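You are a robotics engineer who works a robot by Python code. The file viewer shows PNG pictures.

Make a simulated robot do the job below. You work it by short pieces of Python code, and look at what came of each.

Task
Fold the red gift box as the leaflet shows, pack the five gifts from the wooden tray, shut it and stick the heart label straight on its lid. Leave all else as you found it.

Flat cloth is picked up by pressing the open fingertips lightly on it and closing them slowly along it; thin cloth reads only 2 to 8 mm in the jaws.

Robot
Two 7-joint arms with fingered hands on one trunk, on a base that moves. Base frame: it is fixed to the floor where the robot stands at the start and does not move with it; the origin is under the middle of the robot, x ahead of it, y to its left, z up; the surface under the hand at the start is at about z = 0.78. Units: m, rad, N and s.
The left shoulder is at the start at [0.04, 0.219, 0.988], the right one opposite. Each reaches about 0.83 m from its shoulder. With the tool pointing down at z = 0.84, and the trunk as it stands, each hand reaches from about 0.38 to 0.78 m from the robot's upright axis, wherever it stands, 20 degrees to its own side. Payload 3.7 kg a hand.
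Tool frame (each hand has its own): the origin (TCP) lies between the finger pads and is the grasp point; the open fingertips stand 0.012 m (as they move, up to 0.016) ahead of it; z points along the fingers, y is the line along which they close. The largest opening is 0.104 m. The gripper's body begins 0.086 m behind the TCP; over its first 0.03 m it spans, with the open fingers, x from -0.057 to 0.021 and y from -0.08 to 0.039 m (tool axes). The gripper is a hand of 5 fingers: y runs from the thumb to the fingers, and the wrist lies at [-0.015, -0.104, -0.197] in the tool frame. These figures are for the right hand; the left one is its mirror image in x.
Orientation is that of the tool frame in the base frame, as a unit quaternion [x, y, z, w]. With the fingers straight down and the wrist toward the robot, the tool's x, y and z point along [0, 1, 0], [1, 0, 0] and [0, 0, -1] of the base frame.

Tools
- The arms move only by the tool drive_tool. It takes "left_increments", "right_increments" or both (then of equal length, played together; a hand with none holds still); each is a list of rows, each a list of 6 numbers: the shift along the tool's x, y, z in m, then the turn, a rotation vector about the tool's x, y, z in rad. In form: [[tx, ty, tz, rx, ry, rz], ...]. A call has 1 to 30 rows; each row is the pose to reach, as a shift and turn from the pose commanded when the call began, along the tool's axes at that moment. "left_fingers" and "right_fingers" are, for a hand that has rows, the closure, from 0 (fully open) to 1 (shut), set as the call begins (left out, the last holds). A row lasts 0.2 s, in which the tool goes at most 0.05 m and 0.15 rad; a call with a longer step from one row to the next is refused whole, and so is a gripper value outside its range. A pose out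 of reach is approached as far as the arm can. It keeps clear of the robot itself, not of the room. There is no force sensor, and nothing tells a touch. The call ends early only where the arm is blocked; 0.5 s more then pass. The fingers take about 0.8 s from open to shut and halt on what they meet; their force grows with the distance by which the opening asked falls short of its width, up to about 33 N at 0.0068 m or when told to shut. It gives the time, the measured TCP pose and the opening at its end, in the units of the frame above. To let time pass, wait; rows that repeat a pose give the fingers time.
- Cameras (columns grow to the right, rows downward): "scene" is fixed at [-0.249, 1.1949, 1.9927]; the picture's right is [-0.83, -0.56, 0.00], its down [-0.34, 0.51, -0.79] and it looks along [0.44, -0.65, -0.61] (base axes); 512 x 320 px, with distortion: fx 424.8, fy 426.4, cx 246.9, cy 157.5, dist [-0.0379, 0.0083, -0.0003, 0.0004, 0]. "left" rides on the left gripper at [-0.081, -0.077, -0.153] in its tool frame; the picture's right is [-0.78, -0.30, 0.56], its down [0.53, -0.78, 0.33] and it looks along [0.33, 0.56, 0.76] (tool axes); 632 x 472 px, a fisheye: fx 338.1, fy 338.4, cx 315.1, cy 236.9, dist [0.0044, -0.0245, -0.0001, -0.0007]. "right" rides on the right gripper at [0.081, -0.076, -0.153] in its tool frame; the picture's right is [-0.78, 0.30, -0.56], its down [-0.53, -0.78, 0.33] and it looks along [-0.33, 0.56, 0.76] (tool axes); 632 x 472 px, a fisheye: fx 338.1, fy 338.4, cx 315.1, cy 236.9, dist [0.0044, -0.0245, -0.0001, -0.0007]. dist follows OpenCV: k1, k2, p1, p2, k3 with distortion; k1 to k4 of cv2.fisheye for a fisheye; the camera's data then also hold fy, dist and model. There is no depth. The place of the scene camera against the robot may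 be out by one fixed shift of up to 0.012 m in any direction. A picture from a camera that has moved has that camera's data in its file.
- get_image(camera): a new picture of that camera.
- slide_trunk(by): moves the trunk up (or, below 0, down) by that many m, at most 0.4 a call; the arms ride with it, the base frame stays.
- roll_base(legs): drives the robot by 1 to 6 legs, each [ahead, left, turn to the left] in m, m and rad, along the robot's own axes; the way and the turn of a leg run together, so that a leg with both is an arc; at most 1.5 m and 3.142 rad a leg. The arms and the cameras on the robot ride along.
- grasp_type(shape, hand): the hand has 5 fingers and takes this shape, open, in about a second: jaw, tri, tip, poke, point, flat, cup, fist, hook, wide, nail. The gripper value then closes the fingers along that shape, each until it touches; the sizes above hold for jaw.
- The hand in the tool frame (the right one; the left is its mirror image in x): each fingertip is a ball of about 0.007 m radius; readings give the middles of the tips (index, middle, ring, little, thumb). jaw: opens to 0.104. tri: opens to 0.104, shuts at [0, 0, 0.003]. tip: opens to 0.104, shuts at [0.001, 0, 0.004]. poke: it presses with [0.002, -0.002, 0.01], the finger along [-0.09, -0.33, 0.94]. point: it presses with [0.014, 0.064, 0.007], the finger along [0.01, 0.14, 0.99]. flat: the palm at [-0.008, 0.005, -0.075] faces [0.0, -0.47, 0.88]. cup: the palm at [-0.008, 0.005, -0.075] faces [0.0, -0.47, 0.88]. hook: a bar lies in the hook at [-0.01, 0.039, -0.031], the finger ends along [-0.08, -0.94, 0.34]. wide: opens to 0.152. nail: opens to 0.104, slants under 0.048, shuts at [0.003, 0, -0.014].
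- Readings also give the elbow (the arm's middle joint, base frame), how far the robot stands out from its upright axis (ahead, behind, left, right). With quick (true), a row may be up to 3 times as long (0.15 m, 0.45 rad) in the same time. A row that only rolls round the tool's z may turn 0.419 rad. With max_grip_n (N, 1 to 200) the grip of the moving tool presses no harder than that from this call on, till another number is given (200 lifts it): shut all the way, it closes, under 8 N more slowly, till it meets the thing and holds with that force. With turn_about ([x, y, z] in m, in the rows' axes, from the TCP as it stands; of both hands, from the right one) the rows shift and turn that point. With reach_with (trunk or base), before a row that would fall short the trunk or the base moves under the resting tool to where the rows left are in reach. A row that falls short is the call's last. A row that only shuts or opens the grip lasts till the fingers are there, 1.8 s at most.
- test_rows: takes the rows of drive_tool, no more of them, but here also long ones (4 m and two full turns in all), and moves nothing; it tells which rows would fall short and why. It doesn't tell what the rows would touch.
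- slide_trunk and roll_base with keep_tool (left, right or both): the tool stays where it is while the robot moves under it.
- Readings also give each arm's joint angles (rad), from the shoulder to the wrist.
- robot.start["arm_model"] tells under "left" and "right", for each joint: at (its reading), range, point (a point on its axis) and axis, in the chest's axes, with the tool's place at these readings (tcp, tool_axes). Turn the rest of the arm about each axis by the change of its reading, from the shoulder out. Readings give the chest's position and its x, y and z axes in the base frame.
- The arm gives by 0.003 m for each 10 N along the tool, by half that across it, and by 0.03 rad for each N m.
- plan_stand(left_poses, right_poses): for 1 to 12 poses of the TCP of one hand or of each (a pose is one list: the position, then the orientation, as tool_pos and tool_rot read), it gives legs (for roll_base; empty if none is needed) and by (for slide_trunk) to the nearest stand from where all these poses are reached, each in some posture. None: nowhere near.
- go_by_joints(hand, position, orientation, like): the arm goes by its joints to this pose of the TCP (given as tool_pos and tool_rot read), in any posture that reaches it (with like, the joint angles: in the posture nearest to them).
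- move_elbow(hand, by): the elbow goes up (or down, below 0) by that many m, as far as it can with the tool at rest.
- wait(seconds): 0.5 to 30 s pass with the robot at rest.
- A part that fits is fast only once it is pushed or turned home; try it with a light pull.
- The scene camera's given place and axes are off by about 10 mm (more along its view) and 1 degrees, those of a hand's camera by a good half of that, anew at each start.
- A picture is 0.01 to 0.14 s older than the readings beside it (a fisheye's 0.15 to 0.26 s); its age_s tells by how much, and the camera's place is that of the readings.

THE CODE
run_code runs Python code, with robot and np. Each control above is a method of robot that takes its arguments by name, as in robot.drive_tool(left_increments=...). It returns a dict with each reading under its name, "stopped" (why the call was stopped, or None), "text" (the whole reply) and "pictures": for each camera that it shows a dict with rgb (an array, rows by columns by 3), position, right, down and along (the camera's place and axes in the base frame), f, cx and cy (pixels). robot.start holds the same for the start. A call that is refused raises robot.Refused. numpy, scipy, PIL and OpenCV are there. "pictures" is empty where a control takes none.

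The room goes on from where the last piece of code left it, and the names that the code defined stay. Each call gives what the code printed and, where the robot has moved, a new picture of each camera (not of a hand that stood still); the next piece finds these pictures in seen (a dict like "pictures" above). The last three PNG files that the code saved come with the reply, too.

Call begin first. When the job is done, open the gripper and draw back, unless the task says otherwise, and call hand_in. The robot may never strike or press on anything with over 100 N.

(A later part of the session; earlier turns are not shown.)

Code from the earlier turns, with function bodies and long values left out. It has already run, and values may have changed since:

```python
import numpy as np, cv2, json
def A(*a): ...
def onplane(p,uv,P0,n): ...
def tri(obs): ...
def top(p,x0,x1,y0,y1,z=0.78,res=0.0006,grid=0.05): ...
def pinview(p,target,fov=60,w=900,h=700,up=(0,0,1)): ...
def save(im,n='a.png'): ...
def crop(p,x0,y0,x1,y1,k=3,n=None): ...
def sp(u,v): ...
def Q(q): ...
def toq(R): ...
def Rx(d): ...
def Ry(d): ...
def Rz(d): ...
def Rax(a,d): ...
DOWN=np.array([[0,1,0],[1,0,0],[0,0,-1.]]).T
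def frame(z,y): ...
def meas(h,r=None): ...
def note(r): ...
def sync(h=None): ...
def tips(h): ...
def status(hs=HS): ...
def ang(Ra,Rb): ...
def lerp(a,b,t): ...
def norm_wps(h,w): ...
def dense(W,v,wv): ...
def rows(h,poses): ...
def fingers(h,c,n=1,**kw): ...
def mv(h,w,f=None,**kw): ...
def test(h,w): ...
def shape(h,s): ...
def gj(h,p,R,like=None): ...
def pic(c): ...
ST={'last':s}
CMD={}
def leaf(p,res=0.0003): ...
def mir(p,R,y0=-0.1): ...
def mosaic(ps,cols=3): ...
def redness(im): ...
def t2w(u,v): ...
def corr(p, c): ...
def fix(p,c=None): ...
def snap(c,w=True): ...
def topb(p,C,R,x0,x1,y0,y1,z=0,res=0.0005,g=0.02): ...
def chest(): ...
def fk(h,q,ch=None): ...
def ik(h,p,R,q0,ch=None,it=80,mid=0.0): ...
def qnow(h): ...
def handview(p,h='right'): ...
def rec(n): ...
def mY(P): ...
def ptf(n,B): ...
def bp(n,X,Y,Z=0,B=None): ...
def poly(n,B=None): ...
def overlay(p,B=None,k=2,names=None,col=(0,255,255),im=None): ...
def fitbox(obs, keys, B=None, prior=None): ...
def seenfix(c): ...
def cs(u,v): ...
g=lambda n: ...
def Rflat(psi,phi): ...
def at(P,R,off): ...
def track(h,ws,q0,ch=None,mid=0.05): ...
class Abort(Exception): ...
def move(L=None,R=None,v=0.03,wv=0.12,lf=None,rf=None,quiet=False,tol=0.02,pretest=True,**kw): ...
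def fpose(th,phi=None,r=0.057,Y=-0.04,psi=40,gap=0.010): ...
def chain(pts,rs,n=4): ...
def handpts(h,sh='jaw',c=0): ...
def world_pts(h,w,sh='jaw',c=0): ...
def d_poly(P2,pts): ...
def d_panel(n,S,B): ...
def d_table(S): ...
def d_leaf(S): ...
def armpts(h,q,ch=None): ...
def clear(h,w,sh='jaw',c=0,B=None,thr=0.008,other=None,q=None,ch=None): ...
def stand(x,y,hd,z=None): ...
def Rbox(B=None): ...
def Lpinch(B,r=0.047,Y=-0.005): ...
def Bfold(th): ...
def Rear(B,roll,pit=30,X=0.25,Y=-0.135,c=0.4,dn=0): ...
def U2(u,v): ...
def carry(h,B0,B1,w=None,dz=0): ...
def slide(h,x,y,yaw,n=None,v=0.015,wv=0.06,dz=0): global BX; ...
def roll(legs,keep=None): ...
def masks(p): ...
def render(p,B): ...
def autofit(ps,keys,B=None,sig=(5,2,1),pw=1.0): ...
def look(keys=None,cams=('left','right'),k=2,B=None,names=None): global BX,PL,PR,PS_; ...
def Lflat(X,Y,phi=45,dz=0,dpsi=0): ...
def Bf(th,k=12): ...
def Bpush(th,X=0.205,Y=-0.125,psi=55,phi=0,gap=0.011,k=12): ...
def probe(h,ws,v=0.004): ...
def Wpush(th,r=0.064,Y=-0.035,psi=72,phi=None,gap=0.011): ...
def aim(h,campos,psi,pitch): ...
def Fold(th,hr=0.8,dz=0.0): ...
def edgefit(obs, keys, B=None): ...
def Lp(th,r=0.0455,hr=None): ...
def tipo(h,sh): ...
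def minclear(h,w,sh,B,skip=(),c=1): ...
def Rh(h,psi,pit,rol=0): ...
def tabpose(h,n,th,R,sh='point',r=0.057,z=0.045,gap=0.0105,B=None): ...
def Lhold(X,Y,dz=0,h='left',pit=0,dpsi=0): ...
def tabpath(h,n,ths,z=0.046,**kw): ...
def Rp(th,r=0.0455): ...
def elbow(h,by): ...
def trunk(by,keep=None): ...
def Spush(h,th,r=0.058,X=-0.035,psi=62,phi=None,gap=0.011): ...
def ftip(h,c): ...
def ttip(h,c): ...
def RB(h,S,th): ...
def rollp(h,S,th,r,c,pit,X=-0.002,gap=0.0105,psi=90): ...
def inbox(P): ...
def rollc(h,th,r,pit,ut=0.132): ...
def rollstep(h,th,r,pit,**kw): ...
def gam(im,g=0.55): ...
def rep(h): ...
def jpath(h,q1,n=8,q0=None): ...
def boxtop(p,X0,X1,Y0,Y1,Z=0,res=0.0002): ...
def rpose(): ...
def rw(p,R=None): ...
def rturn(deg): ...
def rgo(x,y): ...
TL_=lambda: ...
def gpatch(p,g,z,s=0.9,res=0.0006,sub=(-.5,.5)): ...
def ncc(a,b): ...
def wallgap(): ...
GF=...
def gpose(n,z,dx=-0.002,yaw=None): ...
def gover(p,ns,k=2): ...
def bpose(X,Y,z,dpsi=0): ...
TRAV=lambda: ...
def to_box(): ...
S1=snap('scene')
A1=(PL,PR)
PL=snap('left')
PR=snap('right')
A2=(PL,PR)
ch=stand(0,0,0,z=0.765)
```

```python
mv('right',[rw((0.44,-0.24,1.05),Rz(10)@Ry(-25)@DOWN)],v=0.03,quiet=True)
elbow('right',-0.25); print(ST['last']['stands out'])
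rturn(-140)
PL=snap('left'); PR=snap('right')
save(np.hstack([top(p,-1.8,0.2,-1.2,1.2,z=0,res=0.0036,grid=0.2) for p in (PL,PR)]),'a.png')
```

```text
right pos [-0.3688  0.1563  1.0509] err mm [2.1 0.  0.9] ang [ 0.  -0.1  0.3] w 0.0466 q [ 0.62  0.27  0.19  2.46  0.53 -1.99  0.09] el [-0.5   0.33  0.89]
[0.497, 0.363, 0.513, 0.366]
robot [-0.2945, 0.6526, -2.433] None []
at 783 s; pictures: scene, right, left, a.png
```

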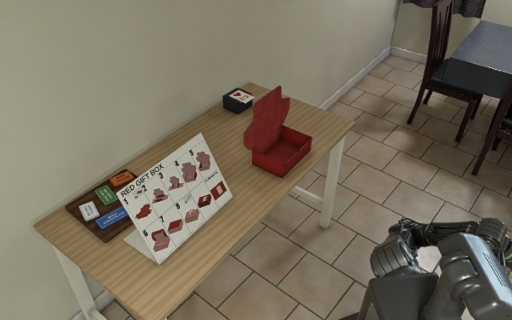

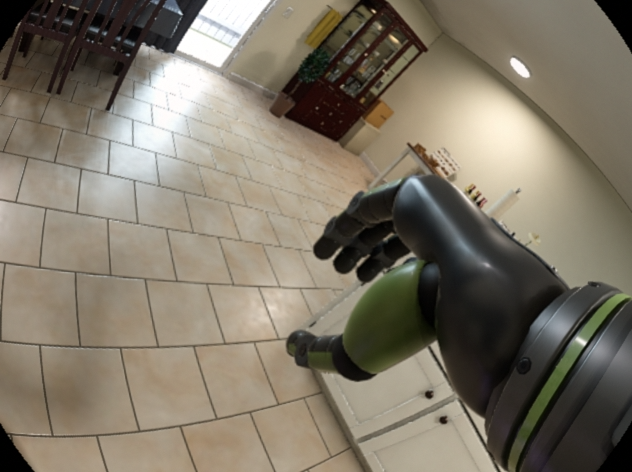

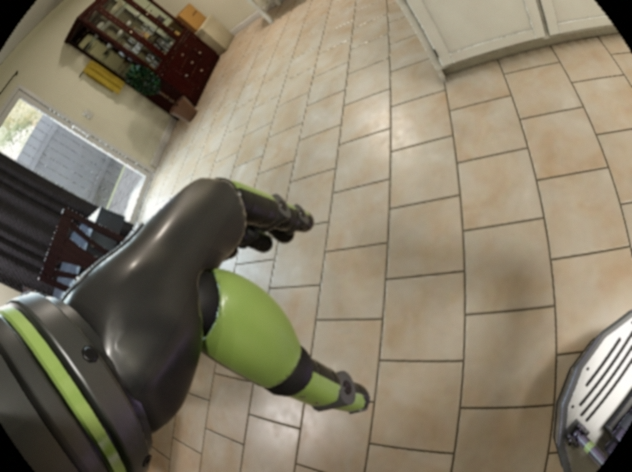

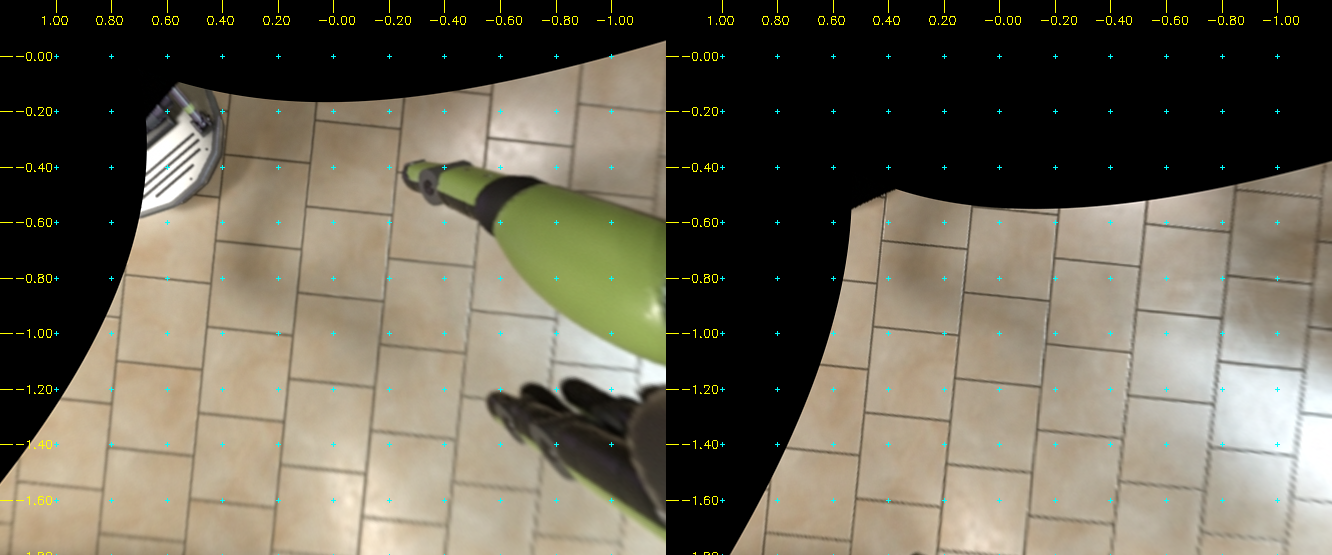

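```python
GF['dark']=[-0.037,-0.038,55,0.128,0.057,0.009]
tgt=A(-0.037,-0.038,0)-Rz(-55)@A(0.19,0.41,0); print(tgt)
rturn(-55); rgo(-0.52,0.35); rgo(tgt[0],tgt[1])
trunk(-0.36); print(ST['last']['trunk travel left (down, up)'],ST['last']['stands out']); status()
ws=[(rw((0.42,0.36,0.45))[0],Rz(-45)@Ry(-5)@DOWN),gpose('dark',0.15),gpose('dark',0.06),gpose('dark',0.012)]
print(test('left',ws)[:600])
```

```text
[-0.4818 -0.1175  0.    ]
robot [-0.2915, 0.6524, -0.975] None []
robot [-0.5229, 0.3474, -0.965] None []
robot [-0.4791, -0.1189, -0.971] None []
chest [-0.4831, -0.1146, 0.7729] None
[-0.009, 0.462] [0.496, 0.477, 0.512, 0.368]
left pos [-0.0771 -0.3469  0.6202] err mm [0. 0. 0.] ang [0. 0. 0.] w 0.0956 q [ 0.66  0.77 -0.28  2.35  0.94 -1.76  0.52] el [-0.01 -0.03  0.6 ]
right pos [-0.4321 -0.6146  0.6907] err mm [0. 0. 0.] ang [0. 0. 0.] w 0.0466 q [ 0.61  0.27  0.18  2.46  0.52 -1.98  0.09] el [-0.61 -0.48  0.54]
every row is in reach
left fingertips at the last pose, as now bent (base frame): [[0.004, -0.077, 0.01], [0.015, -0.064, 0.009], [0.025, -0.052, 0.013], [0.032, -0.037, 0.032], [-0.088, -0.006, 0.012]]
at 799 s; pictures: scene, right, left
```

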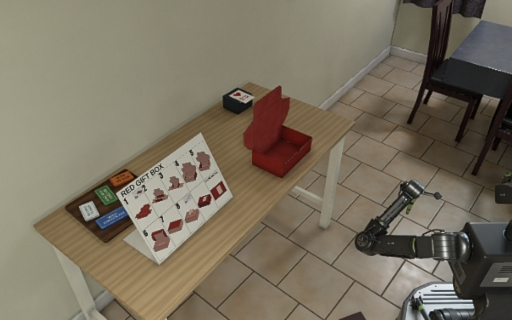

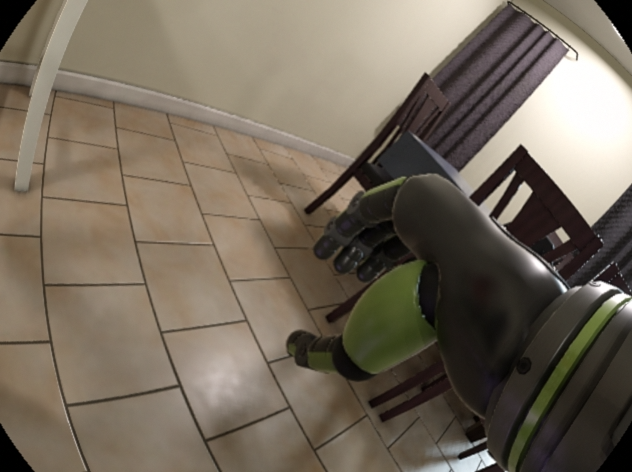

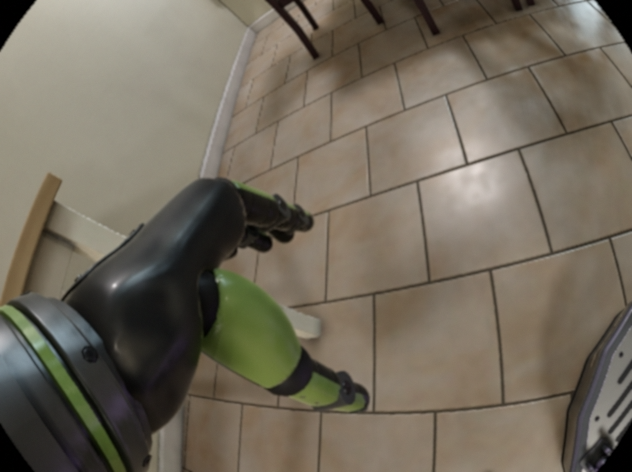

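```python
shape('left','tri')
mv('left',ws[:2],f=0.3,v=0.035)
D1=snap('left')
mv('left',[gpose('dark',0.06)],v=0.02)
PL=snap('left'); print(ST['last']['left_fingertips'],ST['last']['chest position'])
save(gover(PL,['dark']),'a.png')
save(np.hstack([gam(top(p,-0.14,0.06,-0.14,0.06,z=0.007,res=0.0004,grid=0.02)) for p in (D1,PL)]),'b.png')
```

```text
left pos [-0.039  -0.0395  0.1507] err mm [-0.9  0.1  0.7] ang [-0.  -0.2  0. ] w 0.0741 q [-0.71  0.4   0.12  1.58  0.04 -0.32  0.6 ] el [-0.27  0.19  0.54]
left pos [-0.0399 -0.0393  0.0617] err mm [-1.8  0.3  1.7] ang [-0.  -0.2 -0.1] w 0.0741 q [-0.46  0.32  0.06  1.08 -0.01 -0.04  0.55] el [-0.26  0.13  0.5 ]
[[-0.0091, 0.0446, 0.0046], [0.0099, 0.0429, 0.0038], [0.0249, -0.0064, -0.0544], [0.0358, -0.0083, -0.061], [-0.0005, -0.0446, 0.0024]] [-0.4822, -0.1152, 0.7736]
at 810 s; pictures: scene, left, a.png, b.png
```

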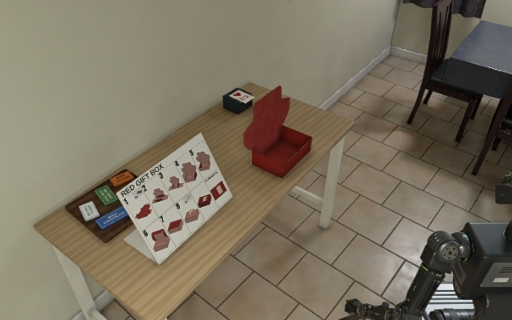

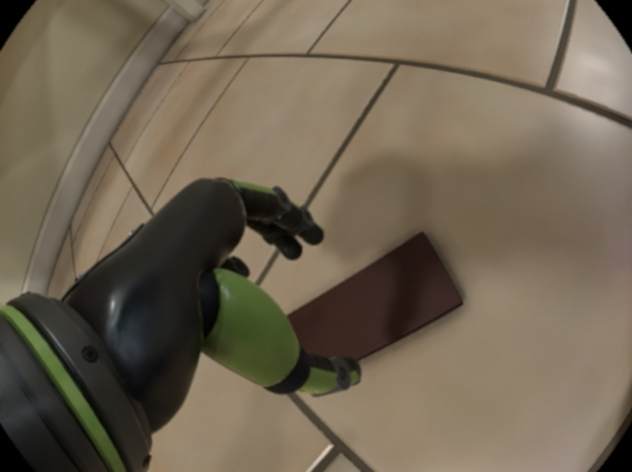

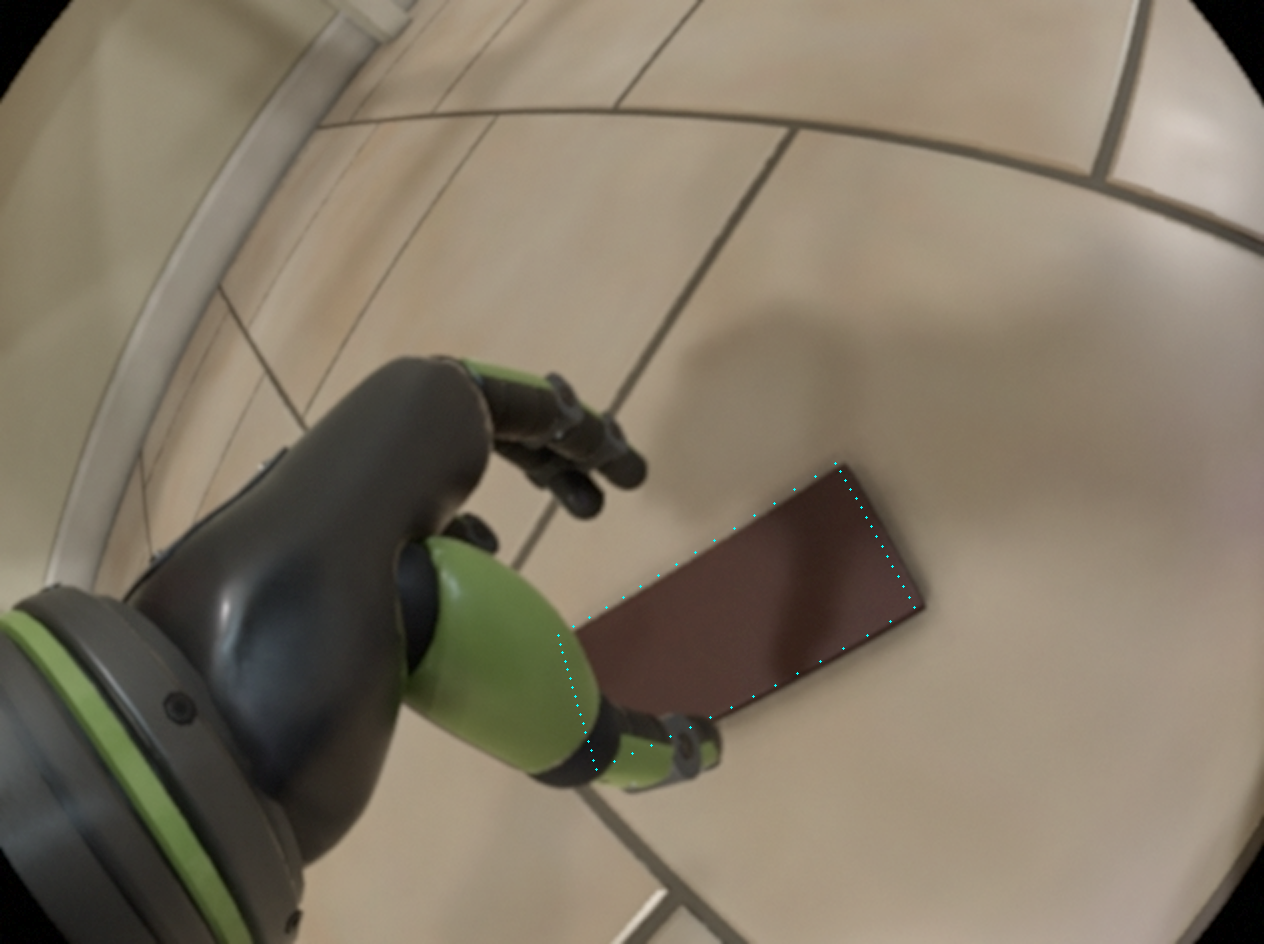

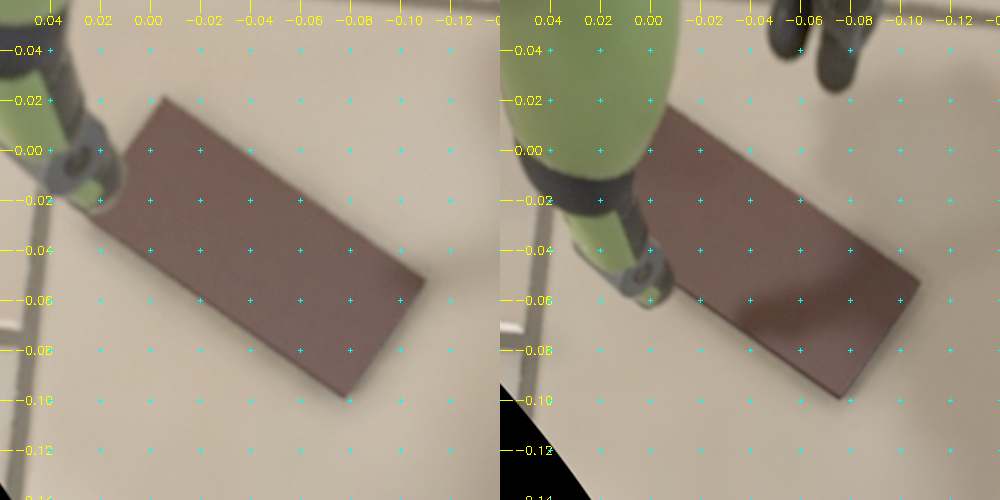

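```python
GF['dark']=[-0.039,-0.040,55,0.127,0.0555,0.007]
def dp(z): return gpose('dark',z,dx=0.0)
mv('left',[(dp(0.022)[0]+A(0.0015,0,0),dp(0.022)[1])],f=0.36,v=0.01,quiet=True)
probe('left',[(dp(z)[0]+A(0.0015,0,0),dp(z)[1]) for z in (0.015,0.012,0.010,0.008)])
print(ST['last']['left_fingertips'])
```

```text
[-0.0375 -0.04    0.015 ] err [-0.9  0.4  1.4] [-0.  -0.2 -0.1] tipz [0.0123 0.0126 0.0708 0.0791 0.0133]
[-0.0375 -0.04    0.012 ] err [-1.4  0.3  0.7] [ 0.  -0.3  0.1] tipz [0.0086 0.009  0.0671 0.0755 0.0096]
[-0.0375 -0.04    0.01  ] err [-1.5  0.1  2. ] [-0.  -0.2 -0.1] tipz [0.0079 0.0082 0.0664 0.0747 0.0089]
[-0.0375 -0.04    0.008 ] err [-1.  -0.3  3.8] [-0.1 -0.3  0. ] tipz [0.0079 0.0081 0.0662 0.0745 0.0086]
[[-0.0091, 0.0387, 0.0041], [0.0094, 0.0398, 0.0039], [0.0249, -0.0064, -0.0544], [0.0373, -0.0078, -0.0627], [-0.0003, -0.0417, 0.003]]
at 814 s; pictures: scene, left
```

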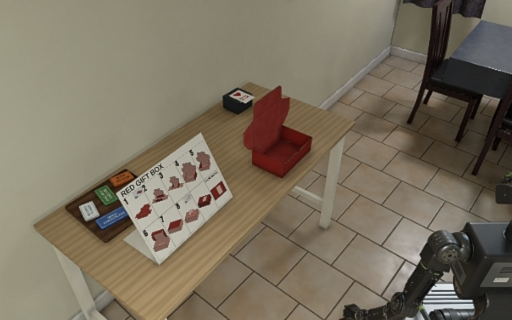

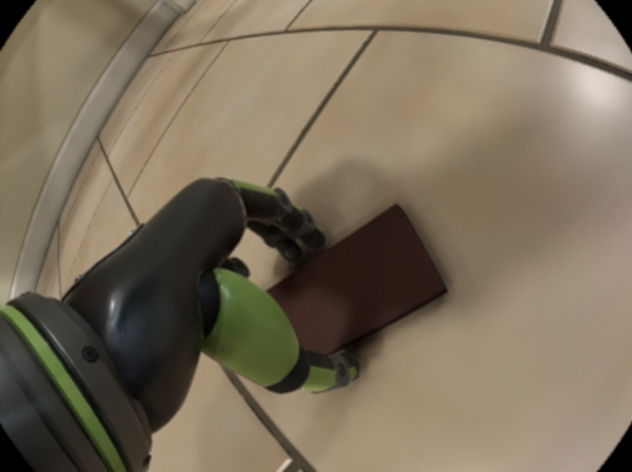

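```python
p,R=CMD['left']
mv('left',[(A(p[0],p[1],0.0095),R)],v=0.003,quiet=True)
E0=snap('left')
fingers('left',1,n=4,max_grip_n=15); print(ST['last']['left_fingertips'])
E1=snap('left')
mv('left',[(A(p[0],p[1],0.020),R)],v=0.004); 
E=[snap('left')]
for i in range(4):
    note(robot.wait(seconds=10)); E.append(snap('left',False)); print(ST['last']['left_grip_width'],[ST['last']['left_fingertips'][k] for k in (0,1,4)])
ims=[gam(crop(q,250,180,470,400,2)) for q in [E0,E1]+E[:1]+E[2:]]
save(np.vstack([np.hstack(ims[:3]),np.hstack(ims[3:6])]),'a.png')
save(gam(crop(E0,330,260,460,390,8)),'b.png')
```

```text
left pos [-0.0369 -0.0404  0.0126] err mm [ 0.6 -0.4  3.1] ang [-0.  -0.4  0. ] w 0.0548 q [-0.24  0.29  0.04  0.64 -0.04  0.19  0.51] el [-0.24  0.07  0.47]
[[-0.0092, 0.0333, 0.0042], [0.0081, 0.0331, 0.0045], [0.0251, -0.0069, -0.0559], [0.0373, -0.0078, -0.0627], [0.0002, -0.0387, 0.003]]
left pos [-0.0399 -0.0387  0.0208] err mm [-2.4  1.3  0.8] ang [ 0.1 -0.1 -0.1] w 0.0505 q [-0.3   0.29  0.05  0.75 -0.03  0.13  0.52] el [-0.24  0.09  0.48]
0.0496 [[-0.0081, 0.0313, 0.0039], [0.0089, 0.0305, 0.0045], [0.0011, -0.0362, 0.0031]]
0.0505 [[-0.0072, 0.0308, 0.0044], [0.0089, 0.0305, 0.0045], [0.0016, -0.0375, 0.0026]]
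0.05 [[-0.009, 0.0312, 0.0042], [0.0089, 0.0305, 0.0045], [-0.0007, -0.0359, 0.0031]]
0.0493 [[-0.009, 0.0312, 0.0042], [0.0077, 0.0319, 0.004], [-0.0007, -0.0359, 0.0031]]
at 858 s; pictures: scene, left, a.png, b.png
```

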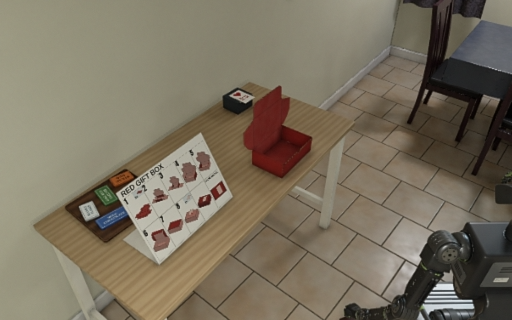

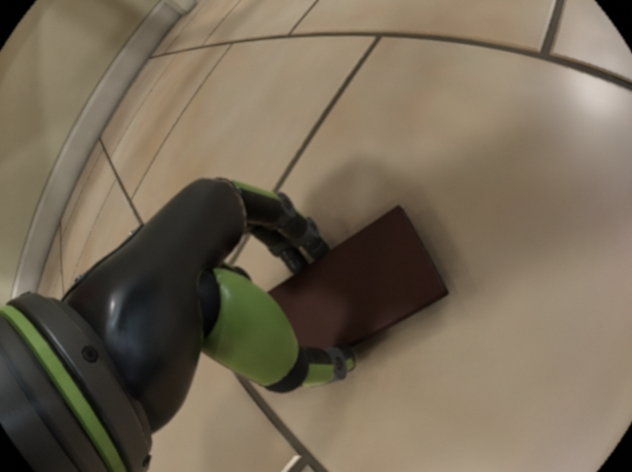

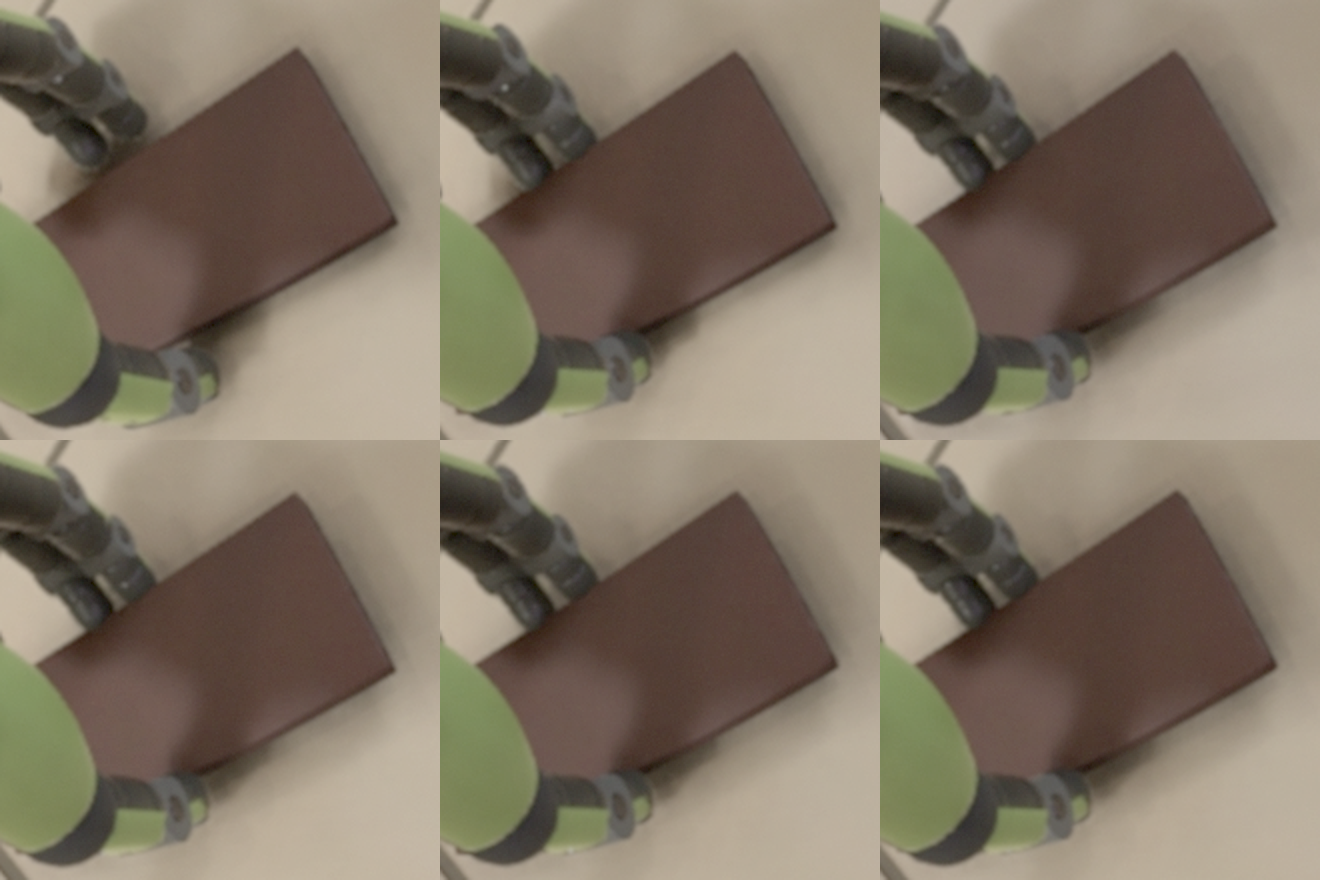

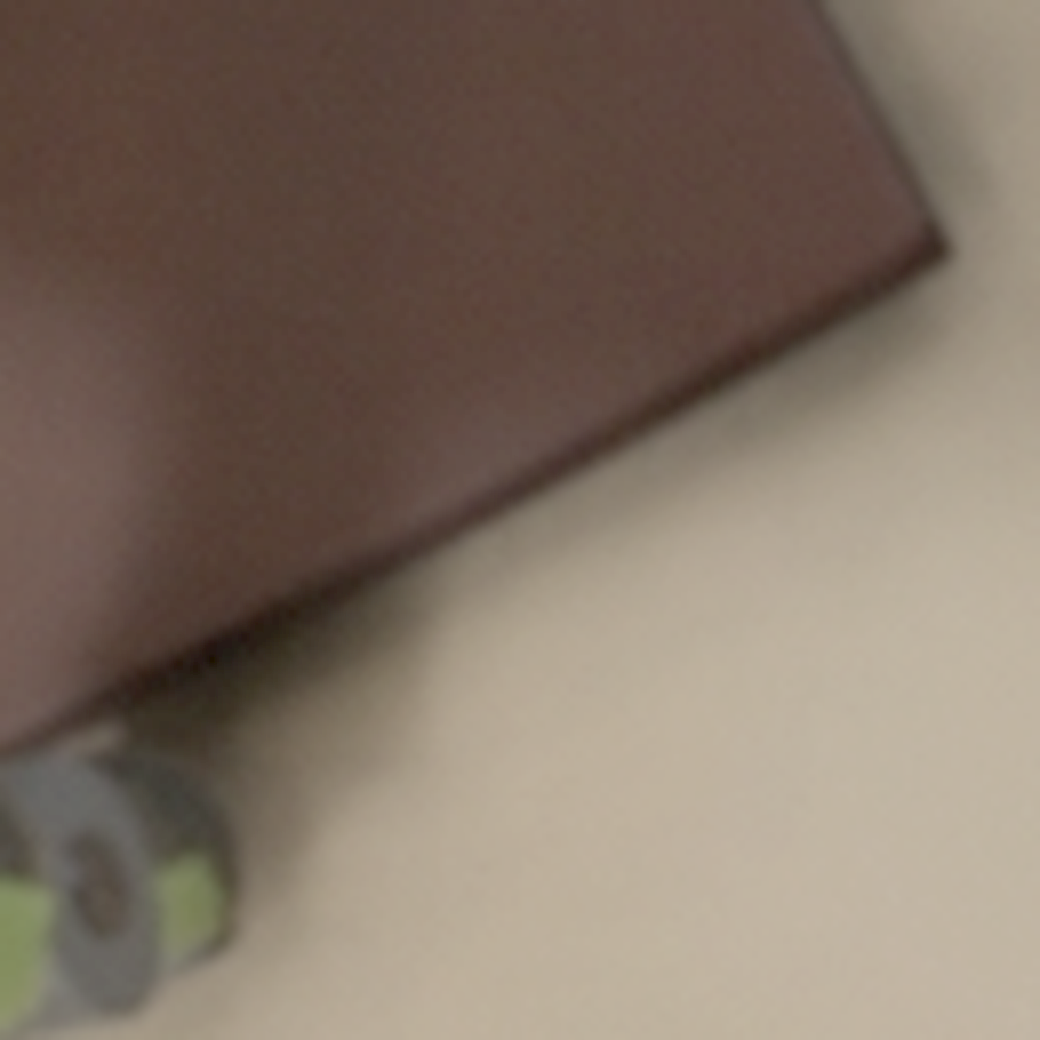

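```python
mv('left',[(A(p[0],p[1],0.032),R)],v=0.005,quiet=True)
E=[snap('left')]
for leg in ([0,-0.5,0],[0,0,-0.9],[0,0,0.9],[0,0.5,0]):
    roll([leg]); wv=ST['last']['left_grip_width']; print(wv,[ST['last']['left_fingertips'][k] for k in (0,1,4)]); E.append(snap('left'))
    if wv<0.04: break
ims=[gam(crop(q,250,180,470,400,2)) for q in E]; ims+=[ims[-1]*0]*(6-len(ims))
save(np.vstack([np.hstack(ims[:3]),np.hstack(ims[3:6])]),'a.png')
```

```text
robot [-0.8969, -0.3948, -0.968] None []
0.0493 [[-0.009, 0.0312, 0.0042], [0.0077, 0.0319, 0.004], [-0.0007, -0.0359, 0.0031]]
robot [-0.8964, -0.3958, -1.875] None []
0.0498 [[-0.0084, 0.0301, 0.0042], [0.0094, 0.0306, 0.0039], [0.0016, -0.036, 0.0027]]
robot [-0.8959, -0.3932, -0.977] None []
0.0496 [[-0.0095, 0.0317, 0.0041], [0.0094, 0.0306, 0.0039], [0.0, -0.0361, 0.0026]]
robot [-0.4757, -0.1143, -0.977] None []
0.0494 [[-0.0095, 0.0317, 0.0041], [0.0094, 0.0306, 0.0039], [0.0, -0.0361, 0.0026]]
at 872 s; pictures: scene, left, a.png
```

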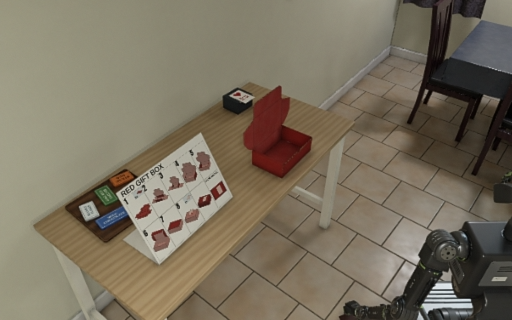

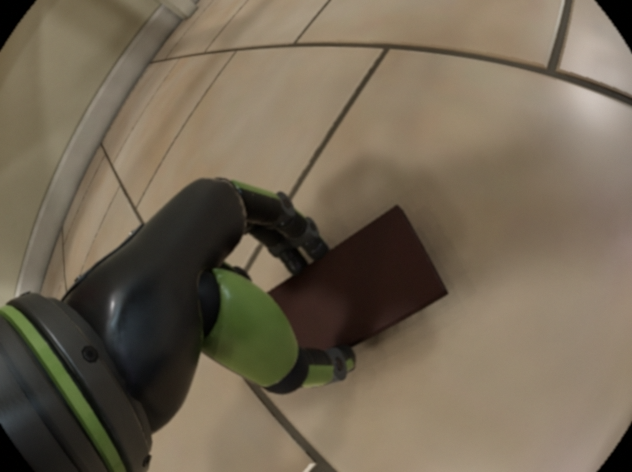

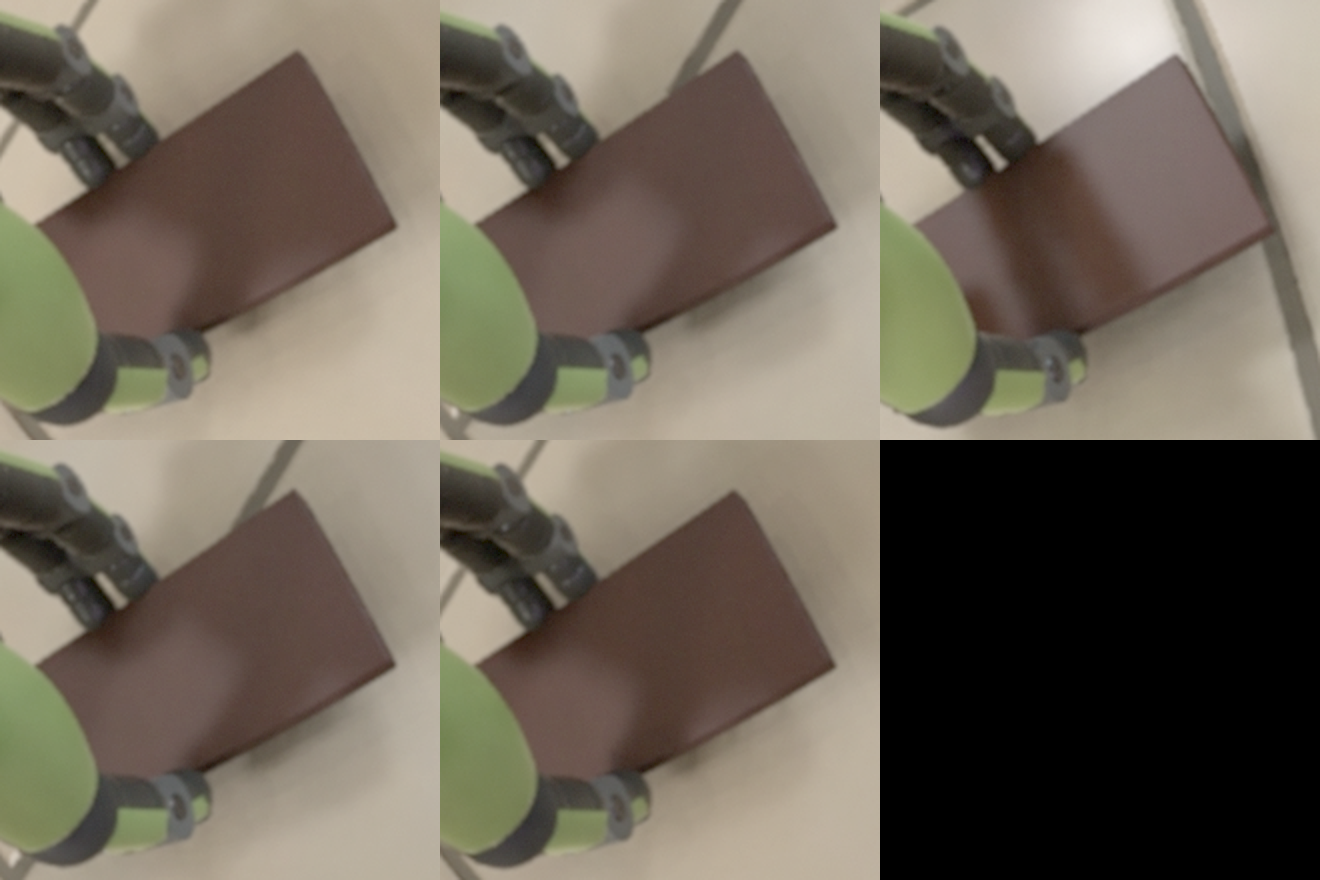

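```python
def held(wmin=0.04):
    wv=ST['last']['left_grip_width']; print('  w',wv)
    if wv<wmin: raise Abort('gift lost')
p,R=CMD['left']
mv('left',[(p+A(0,0,0.15),R),(rw((0.42,0.36,0.45))[0],Rz(-55)@DOWN)],v=0.02,wv=0.06,quiet=True); held()
mv('left',[rw((0.47,0.24,0.58),Rz(-30)@DOWN)],v=0.02,wv=0.06); held()
trunk(0.36); held()
rturn(-30); held()
rgo(-0.08,0.0); held()
status()
mv('left',[bpose(-0.02,-0.032,0.91)],v=0.02,wv=0.06); held()
ps=look(['x','y','yaw'],cams=('left','right'))
```

```text
w 0.0495
left pos [-0.02   -0.3745  0.5811] err mm [-0.5  1.4  1.1] ang [ 0.1 -0.1  0.2] w 0.0497 q [ 0.68  0.83 -0.37  2.03  1.08 -1.55  0.16] el [ 0.   -0.03  0.62]
  w 0.0497
chest [-0.4761, -0.1179, 1.1303] None
  w 0.05
robot [-0.4784, -0.1147, -0.523] None []
  w 0.0503
robot [-0.08, -0.0033, -0.525] None []
  w 0.0493
left pos [ 0.4462 -0.0331  0.9406] err mm [0. 0. 0.] ang [0. 0. 0.] w 0.0493 q [ 0.69  0.84 -0.37  2.04  1.08 -1.55  0.17] el [0.31 0.29 0.97]
right pos [ 0.1835 -0.4297  1.05  ] err mm [0. 0. 0.] ang [0. 0. 0.] w 0.0466 q [ 0.62  0.27  0.18  2.46  0.53 -1.99  0.1 ] el [-0.03 -0.39  0.89]
left pos [ 0.46   -0.1569  0.9092] err mm [-1.7 -0.  -0.8] ang [-0.  -0.1  0.1] w 0.0493 q [ 0.94  0.51 -0.6   1.53  1.22 -1.5  -0.46] el [0.34 0.17 0.98]
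  w 0.0493
fit x=0.4835 y=-0.1262 yaw=-2.6(0.1)
at 894 s; pictures: scene, right, left, a.png, b.png
```

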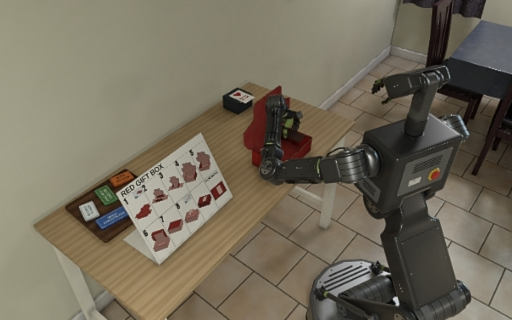

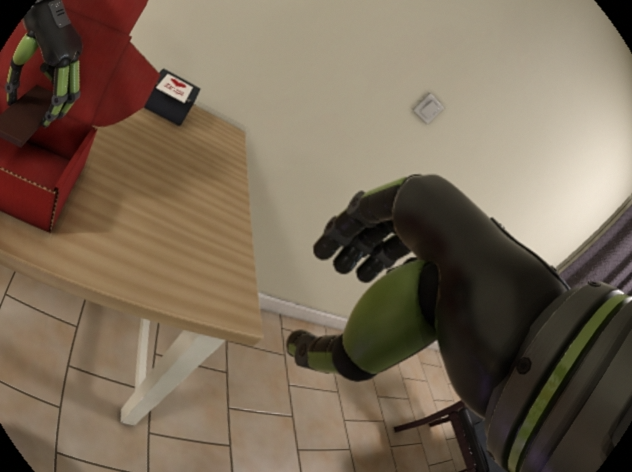

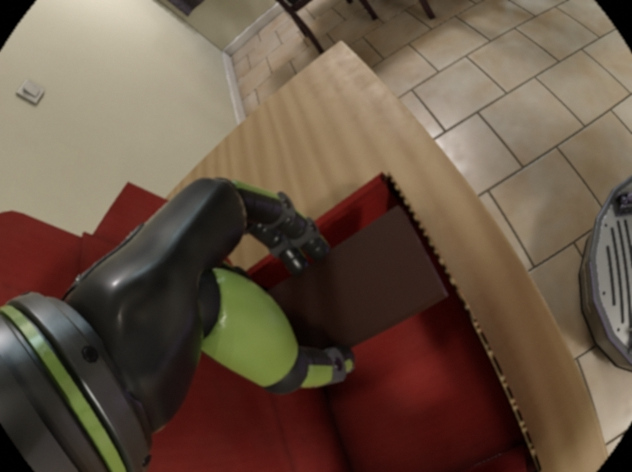

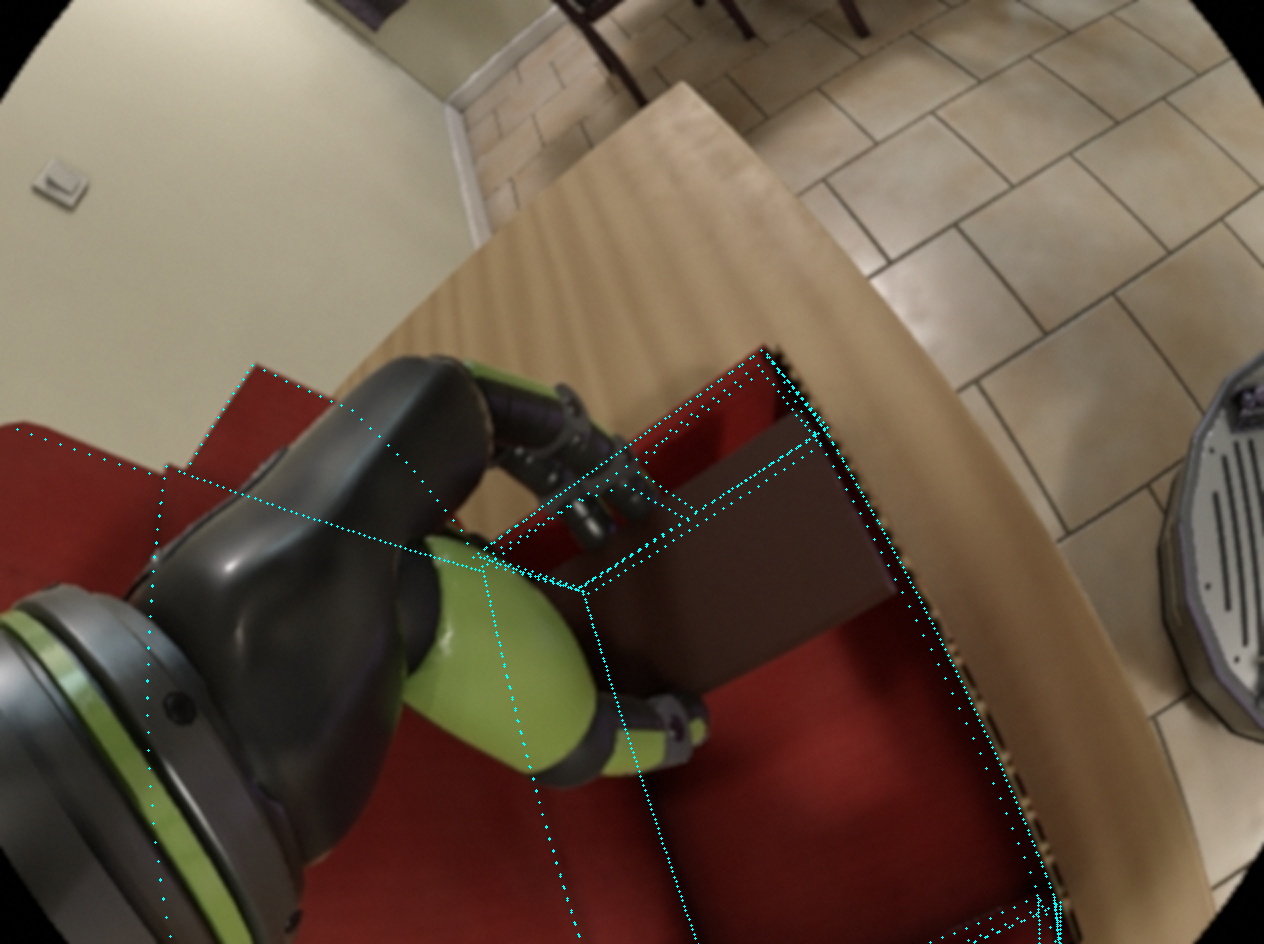

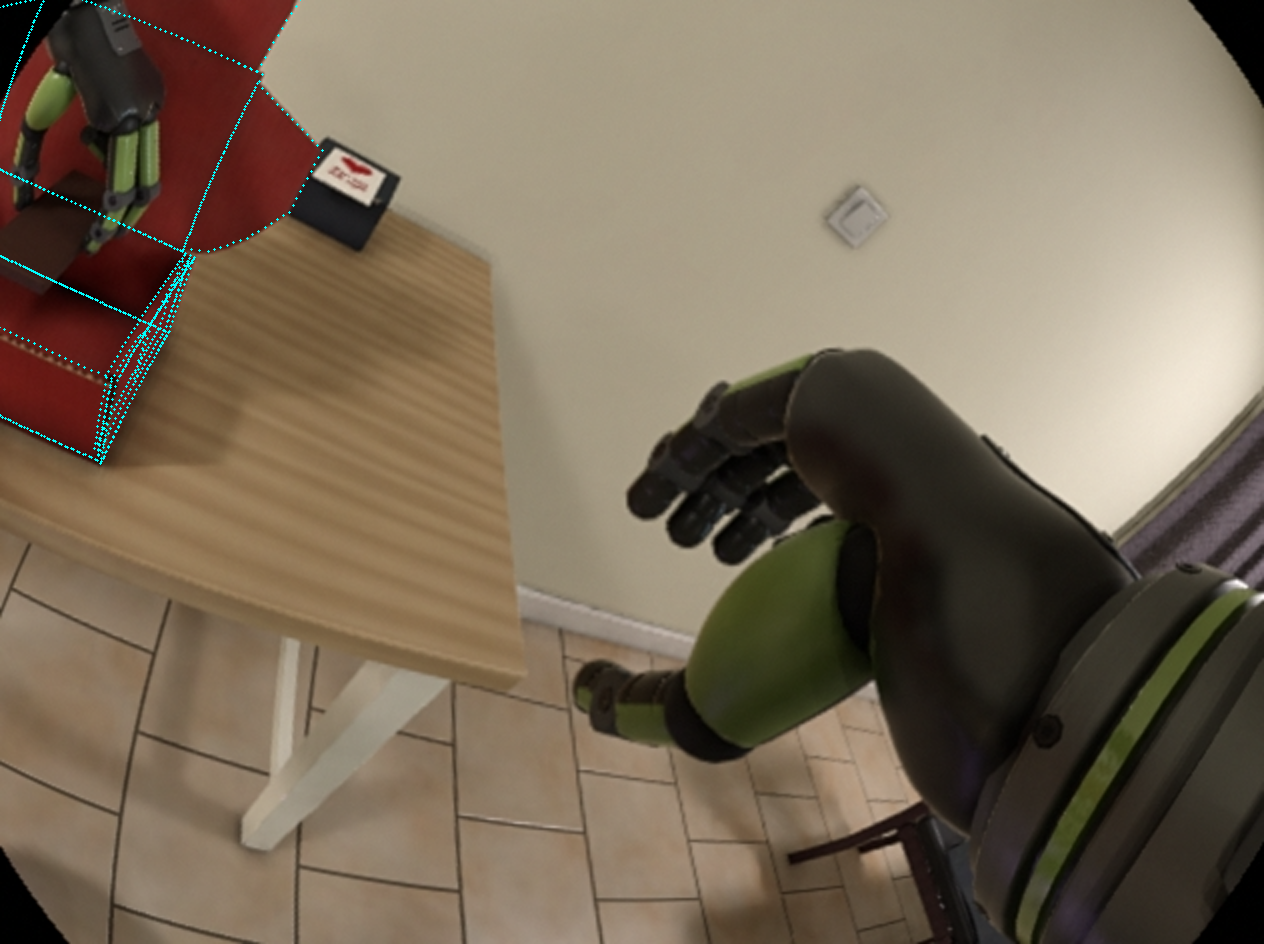

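```python
def intool(h,p,uvs,zt=0.002):
    P,R=p['tool']; return (onplane(p,uvs,P+R[:,2]*zt,R[:,2])-P)@R
print(intool('left',PL,[(399,206),(445,290)]))
X=0.006;Y=-0.034
print(clear('left',bpose(X,Y,0.795),'tri',0.38,thr=0.012))
mv('left',[bpose(0.0,Y,0.88),bpose(0.001,Y,0.83),bpose(X,Y,0.805)],v=0.012,quiet=True); held()
probe('left',[bpose(X,Y,z) for z in (0.799,0.796,0.794)])
fingers('left',0.38,n=3)
mv('left',[bpose(X,Y,0.83),bpose(-0.005,Y+0.005,0.92)],v=0.015,quiet=True)
PL=snap('left'); save(boxtop(PL,-0.09,0.09,-0.13,0.13,Z=0.01,res=0.0003),'a.png')
```

```text
[[-0.0635  0.0227  0.002 ]
 [-0.0632 -0.0314  0.002 ]]
i-base:2 i-TABLE:5 m-base:2 m-IR:10 m-TABLE:5 t-base:4 t-TABLE:7
  w 0.0492
[ 0.488  -0.1604  0.799 ] err [-2.2 -1.3  0. ] [-0.  -0.1 -0.2] tipz [0.7951 0.7948 0.8651 0.8689 0.7965]
[ 0.488  -0.1604  0.796 ] err [-1.2  1.2  0. ] [ 0.   0.  -0.1] tipz [0.7921 0.7918 0.862  0.8658 0.7935]
[ 0.488  -0.1604  0.794 ] err [-0.2  0.   0.9] [ 0.   0.  -0.1] tipz [0.791  0.7907 0.8609 0.8647 0.7924]
left pos [ 0.488  -0.16    0.7948] err mm [0.  0.4 0.8] ang [-0.  -0.1 -0.1] w 0.0583 q [ 0.81  0.45 -0.63  1.28  1.17 -1.29 -0.7 ] el [0.32 0.17 0.95]
at 903 s; pictures: scene, left, a.png
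```

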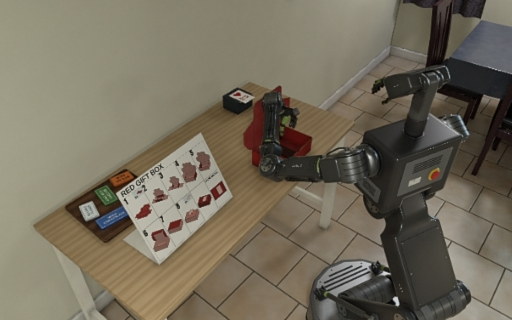

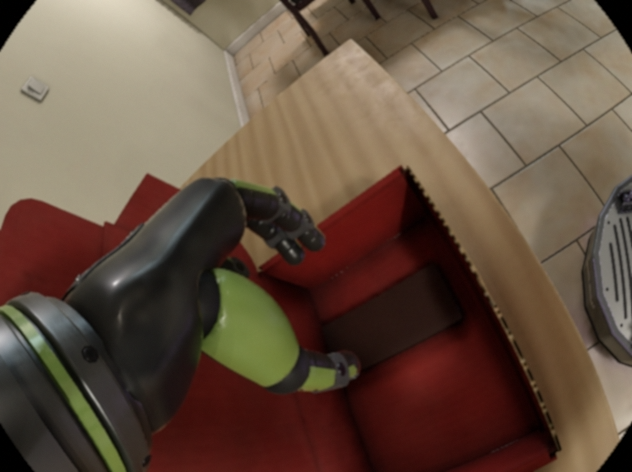

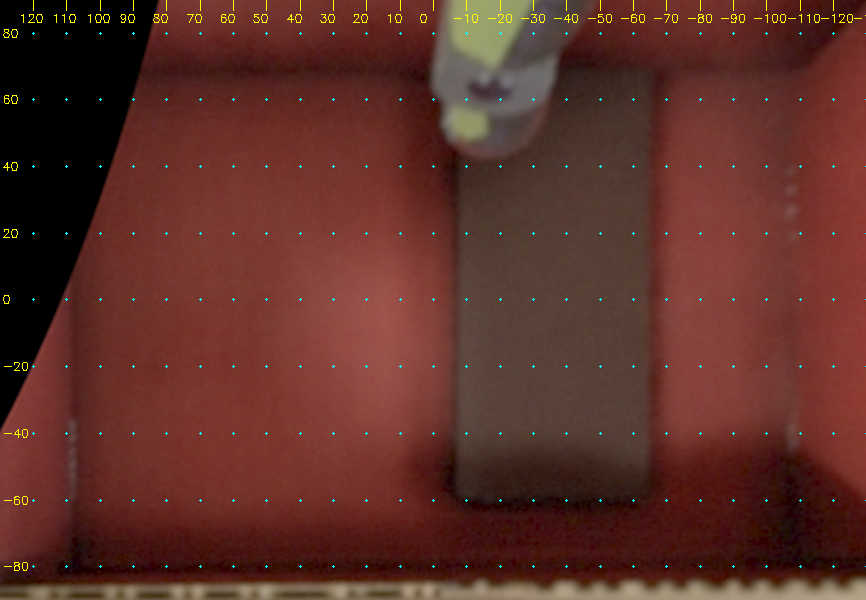

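```python
def swivel(h,w,ch,q0,n=24):
    # sample null-space solutions
    out=[]; q,e=ik(h,w[0],w[1],A(q0),ch=ch)
    if e>0.002: return out
    for sg in (1,-1):
        qq=q.copy(); last=None
        for i in range(n):
            P,R,pts,axs=fk(h,qq,ch); J=np.vstack([np.cross(axs,P-pts).T,axs.T]); nv=np.linalg.svd(J)[2][-1]
            nv=nv*(np.sign(nv@last) if last is not None else sg); last=nv
            qq,e=ik(h,w[0],w[1],qq+0.15*nv,ch=ch)
            if e>0.002: break
            out.append((qq.copy(),fk(h,qq,ch)[2][3]))
    return out
for st in [(0.54,1.085,-90),(0.56,1.085,-105),(0.58,1.10,-115),(0.52,1.12,-115)]:
    ch=stand(*st); w=gpose('milk',0.796,0,yaw=-194)
    S=swivel('left',w,ch,[0.5,0.7,-0.4,1.6,1.4,-1.2,-0.9])
    S=sorted([s for s in S if 0.89<s[1][2]<1.0],key=lambda s:s[1][2])
    print(st,len(S))
    for q,el in S[::max(1,len(S)//4)]: print('   ',np.round(q,2),np.round(el,2),clear('left',w,'tri',0.36,q=q,ch=ch,thr=0.012))
```

```text
(0.54, 1.085, -90) 25
    [ 0.82  0.38 -0.09  0.97  0.98 -1.99 -1.74] [0.88 0.82 0.94] i-TABLE:6 m-TABLE:6 t-TABLE:8
    [ 0.82  0.38 -0.09  0.97  0.98 -1.99 -1.74] [0.88 0.82 0.94] i-TABLE:6 m-TABLE:6 t-TABLE:8
    [ 0.82  0.38 -0.09  0.97  0.98 -1.99 -1.74] [0.88 0.82 0.94] i-TABLE:6 m-TABLE:6 t-TABLE:8
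    [ 0.82  0.38 -0.09  0.97  0.98 -1.99 -1.74] [0.88 0.82 0.94] i-TABLE:6 m-TABLE:6 t-TABLE:8
    [ 0.96  0.65 -0.75  0.97  1.59 -1.69 -1.65] [0.94 0.82 0.99] i-TABLE:6 m-TABLE:6 t-TABLE:8
(0.56, 1.085, -105) 25
    [ 0.47  0.64  0.14  1.32  1.2  -1.99 -1.56] [0.91 0.81 0.91] i-TABLE:6 m-TABLE:6 t-TABLE:8
    [ 0.47  0.64  0.14  1.32  1.2  -1.99 -1.56] [0.91 0.81 0.91] i-TABLE:6 m-TABLE:6 t-TABLE:8
    [ 0.47  0.64  0.14  1.32  1.2  -1.99 -1.56] [0.91 0.81 0.91] i-TABLE:6 m-TABLE:6 t-TABLE:8
    [ 0.47  0.64  0.14  1.32  1.2  -1.99 -1.56] [0.91 0.81 0.91] i-TABLE:6 m-TABLE:6 t-TABLE:8
    [ 0.57  1.02 -0.48  1.32  1.73 -1.57 -1.52] [0.99 0.82 0.99] i-TABLE:6 m-TABLE:6 t-TABLE:8
(0.58, 1.1, -115) 24
    [ 0.26  0.7   0.38  1.42  1.24 -1.99 -1.52] [0.92 0.81 0.91] i-TABLE:6 m-TABLE:6 t-TABLE:8
    [ 0.26  0.7   0.38  1.42  1.24 -1.99 -1.52] [0.92 0.81 0.91] i-TABLE:6 m-TABLE:6 t-TABLE:8
    [ 0.26  0.7   0.38  1.42  1.24 -1.99 -1.52] [0.92 0.81 0.91] i-TABLE:6 m-TABLE:6 t-TABLE:8
    [ 0.23  0.77  0.31  1.42  1.33 -1.92 -1.5 ] [0.94 0.81 0.92] i-TABLE:6 m-TABLE:6 t-TABLE:8
(0.52, 1.12, -115) 23
    [ 0.32  0.82  0.36  1.18  1.25 -1.99 -1.7 ] [0.88 0.81 0.94] i-TABLE:6 m-TABLE:6 t-TABLE:8
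    [ 0.32  0.82  0.36  1.18  1.25 -1.99 -1.7 ] [0.88 0.81 0.94] i-TABLE:6 m-TABLE:6 t-TABLE:8
    [ 0.32  0.82  0.36  1.18  1.25 -1.99 -1.7 ] [0.88 0.81 0.94] i-TABLE:6 m-TABLE:6 t-TABLE:8
    [ 0.32  0.82  0.36  1.18  1.25 -1.99 -1.7 ] [0.88 0.81 0.94] i-TABLE:6 m-TABLE:6 t-TABLE:8
    [ 0.26  0.95  0.19  1.18  1.47 -1.84 -1.67] [0.91 0.82 0.96] i-TABLE:6 m-TABLE:6 t-TABLE:8
at 903 s; pictures: none, as the robot has not moved
```

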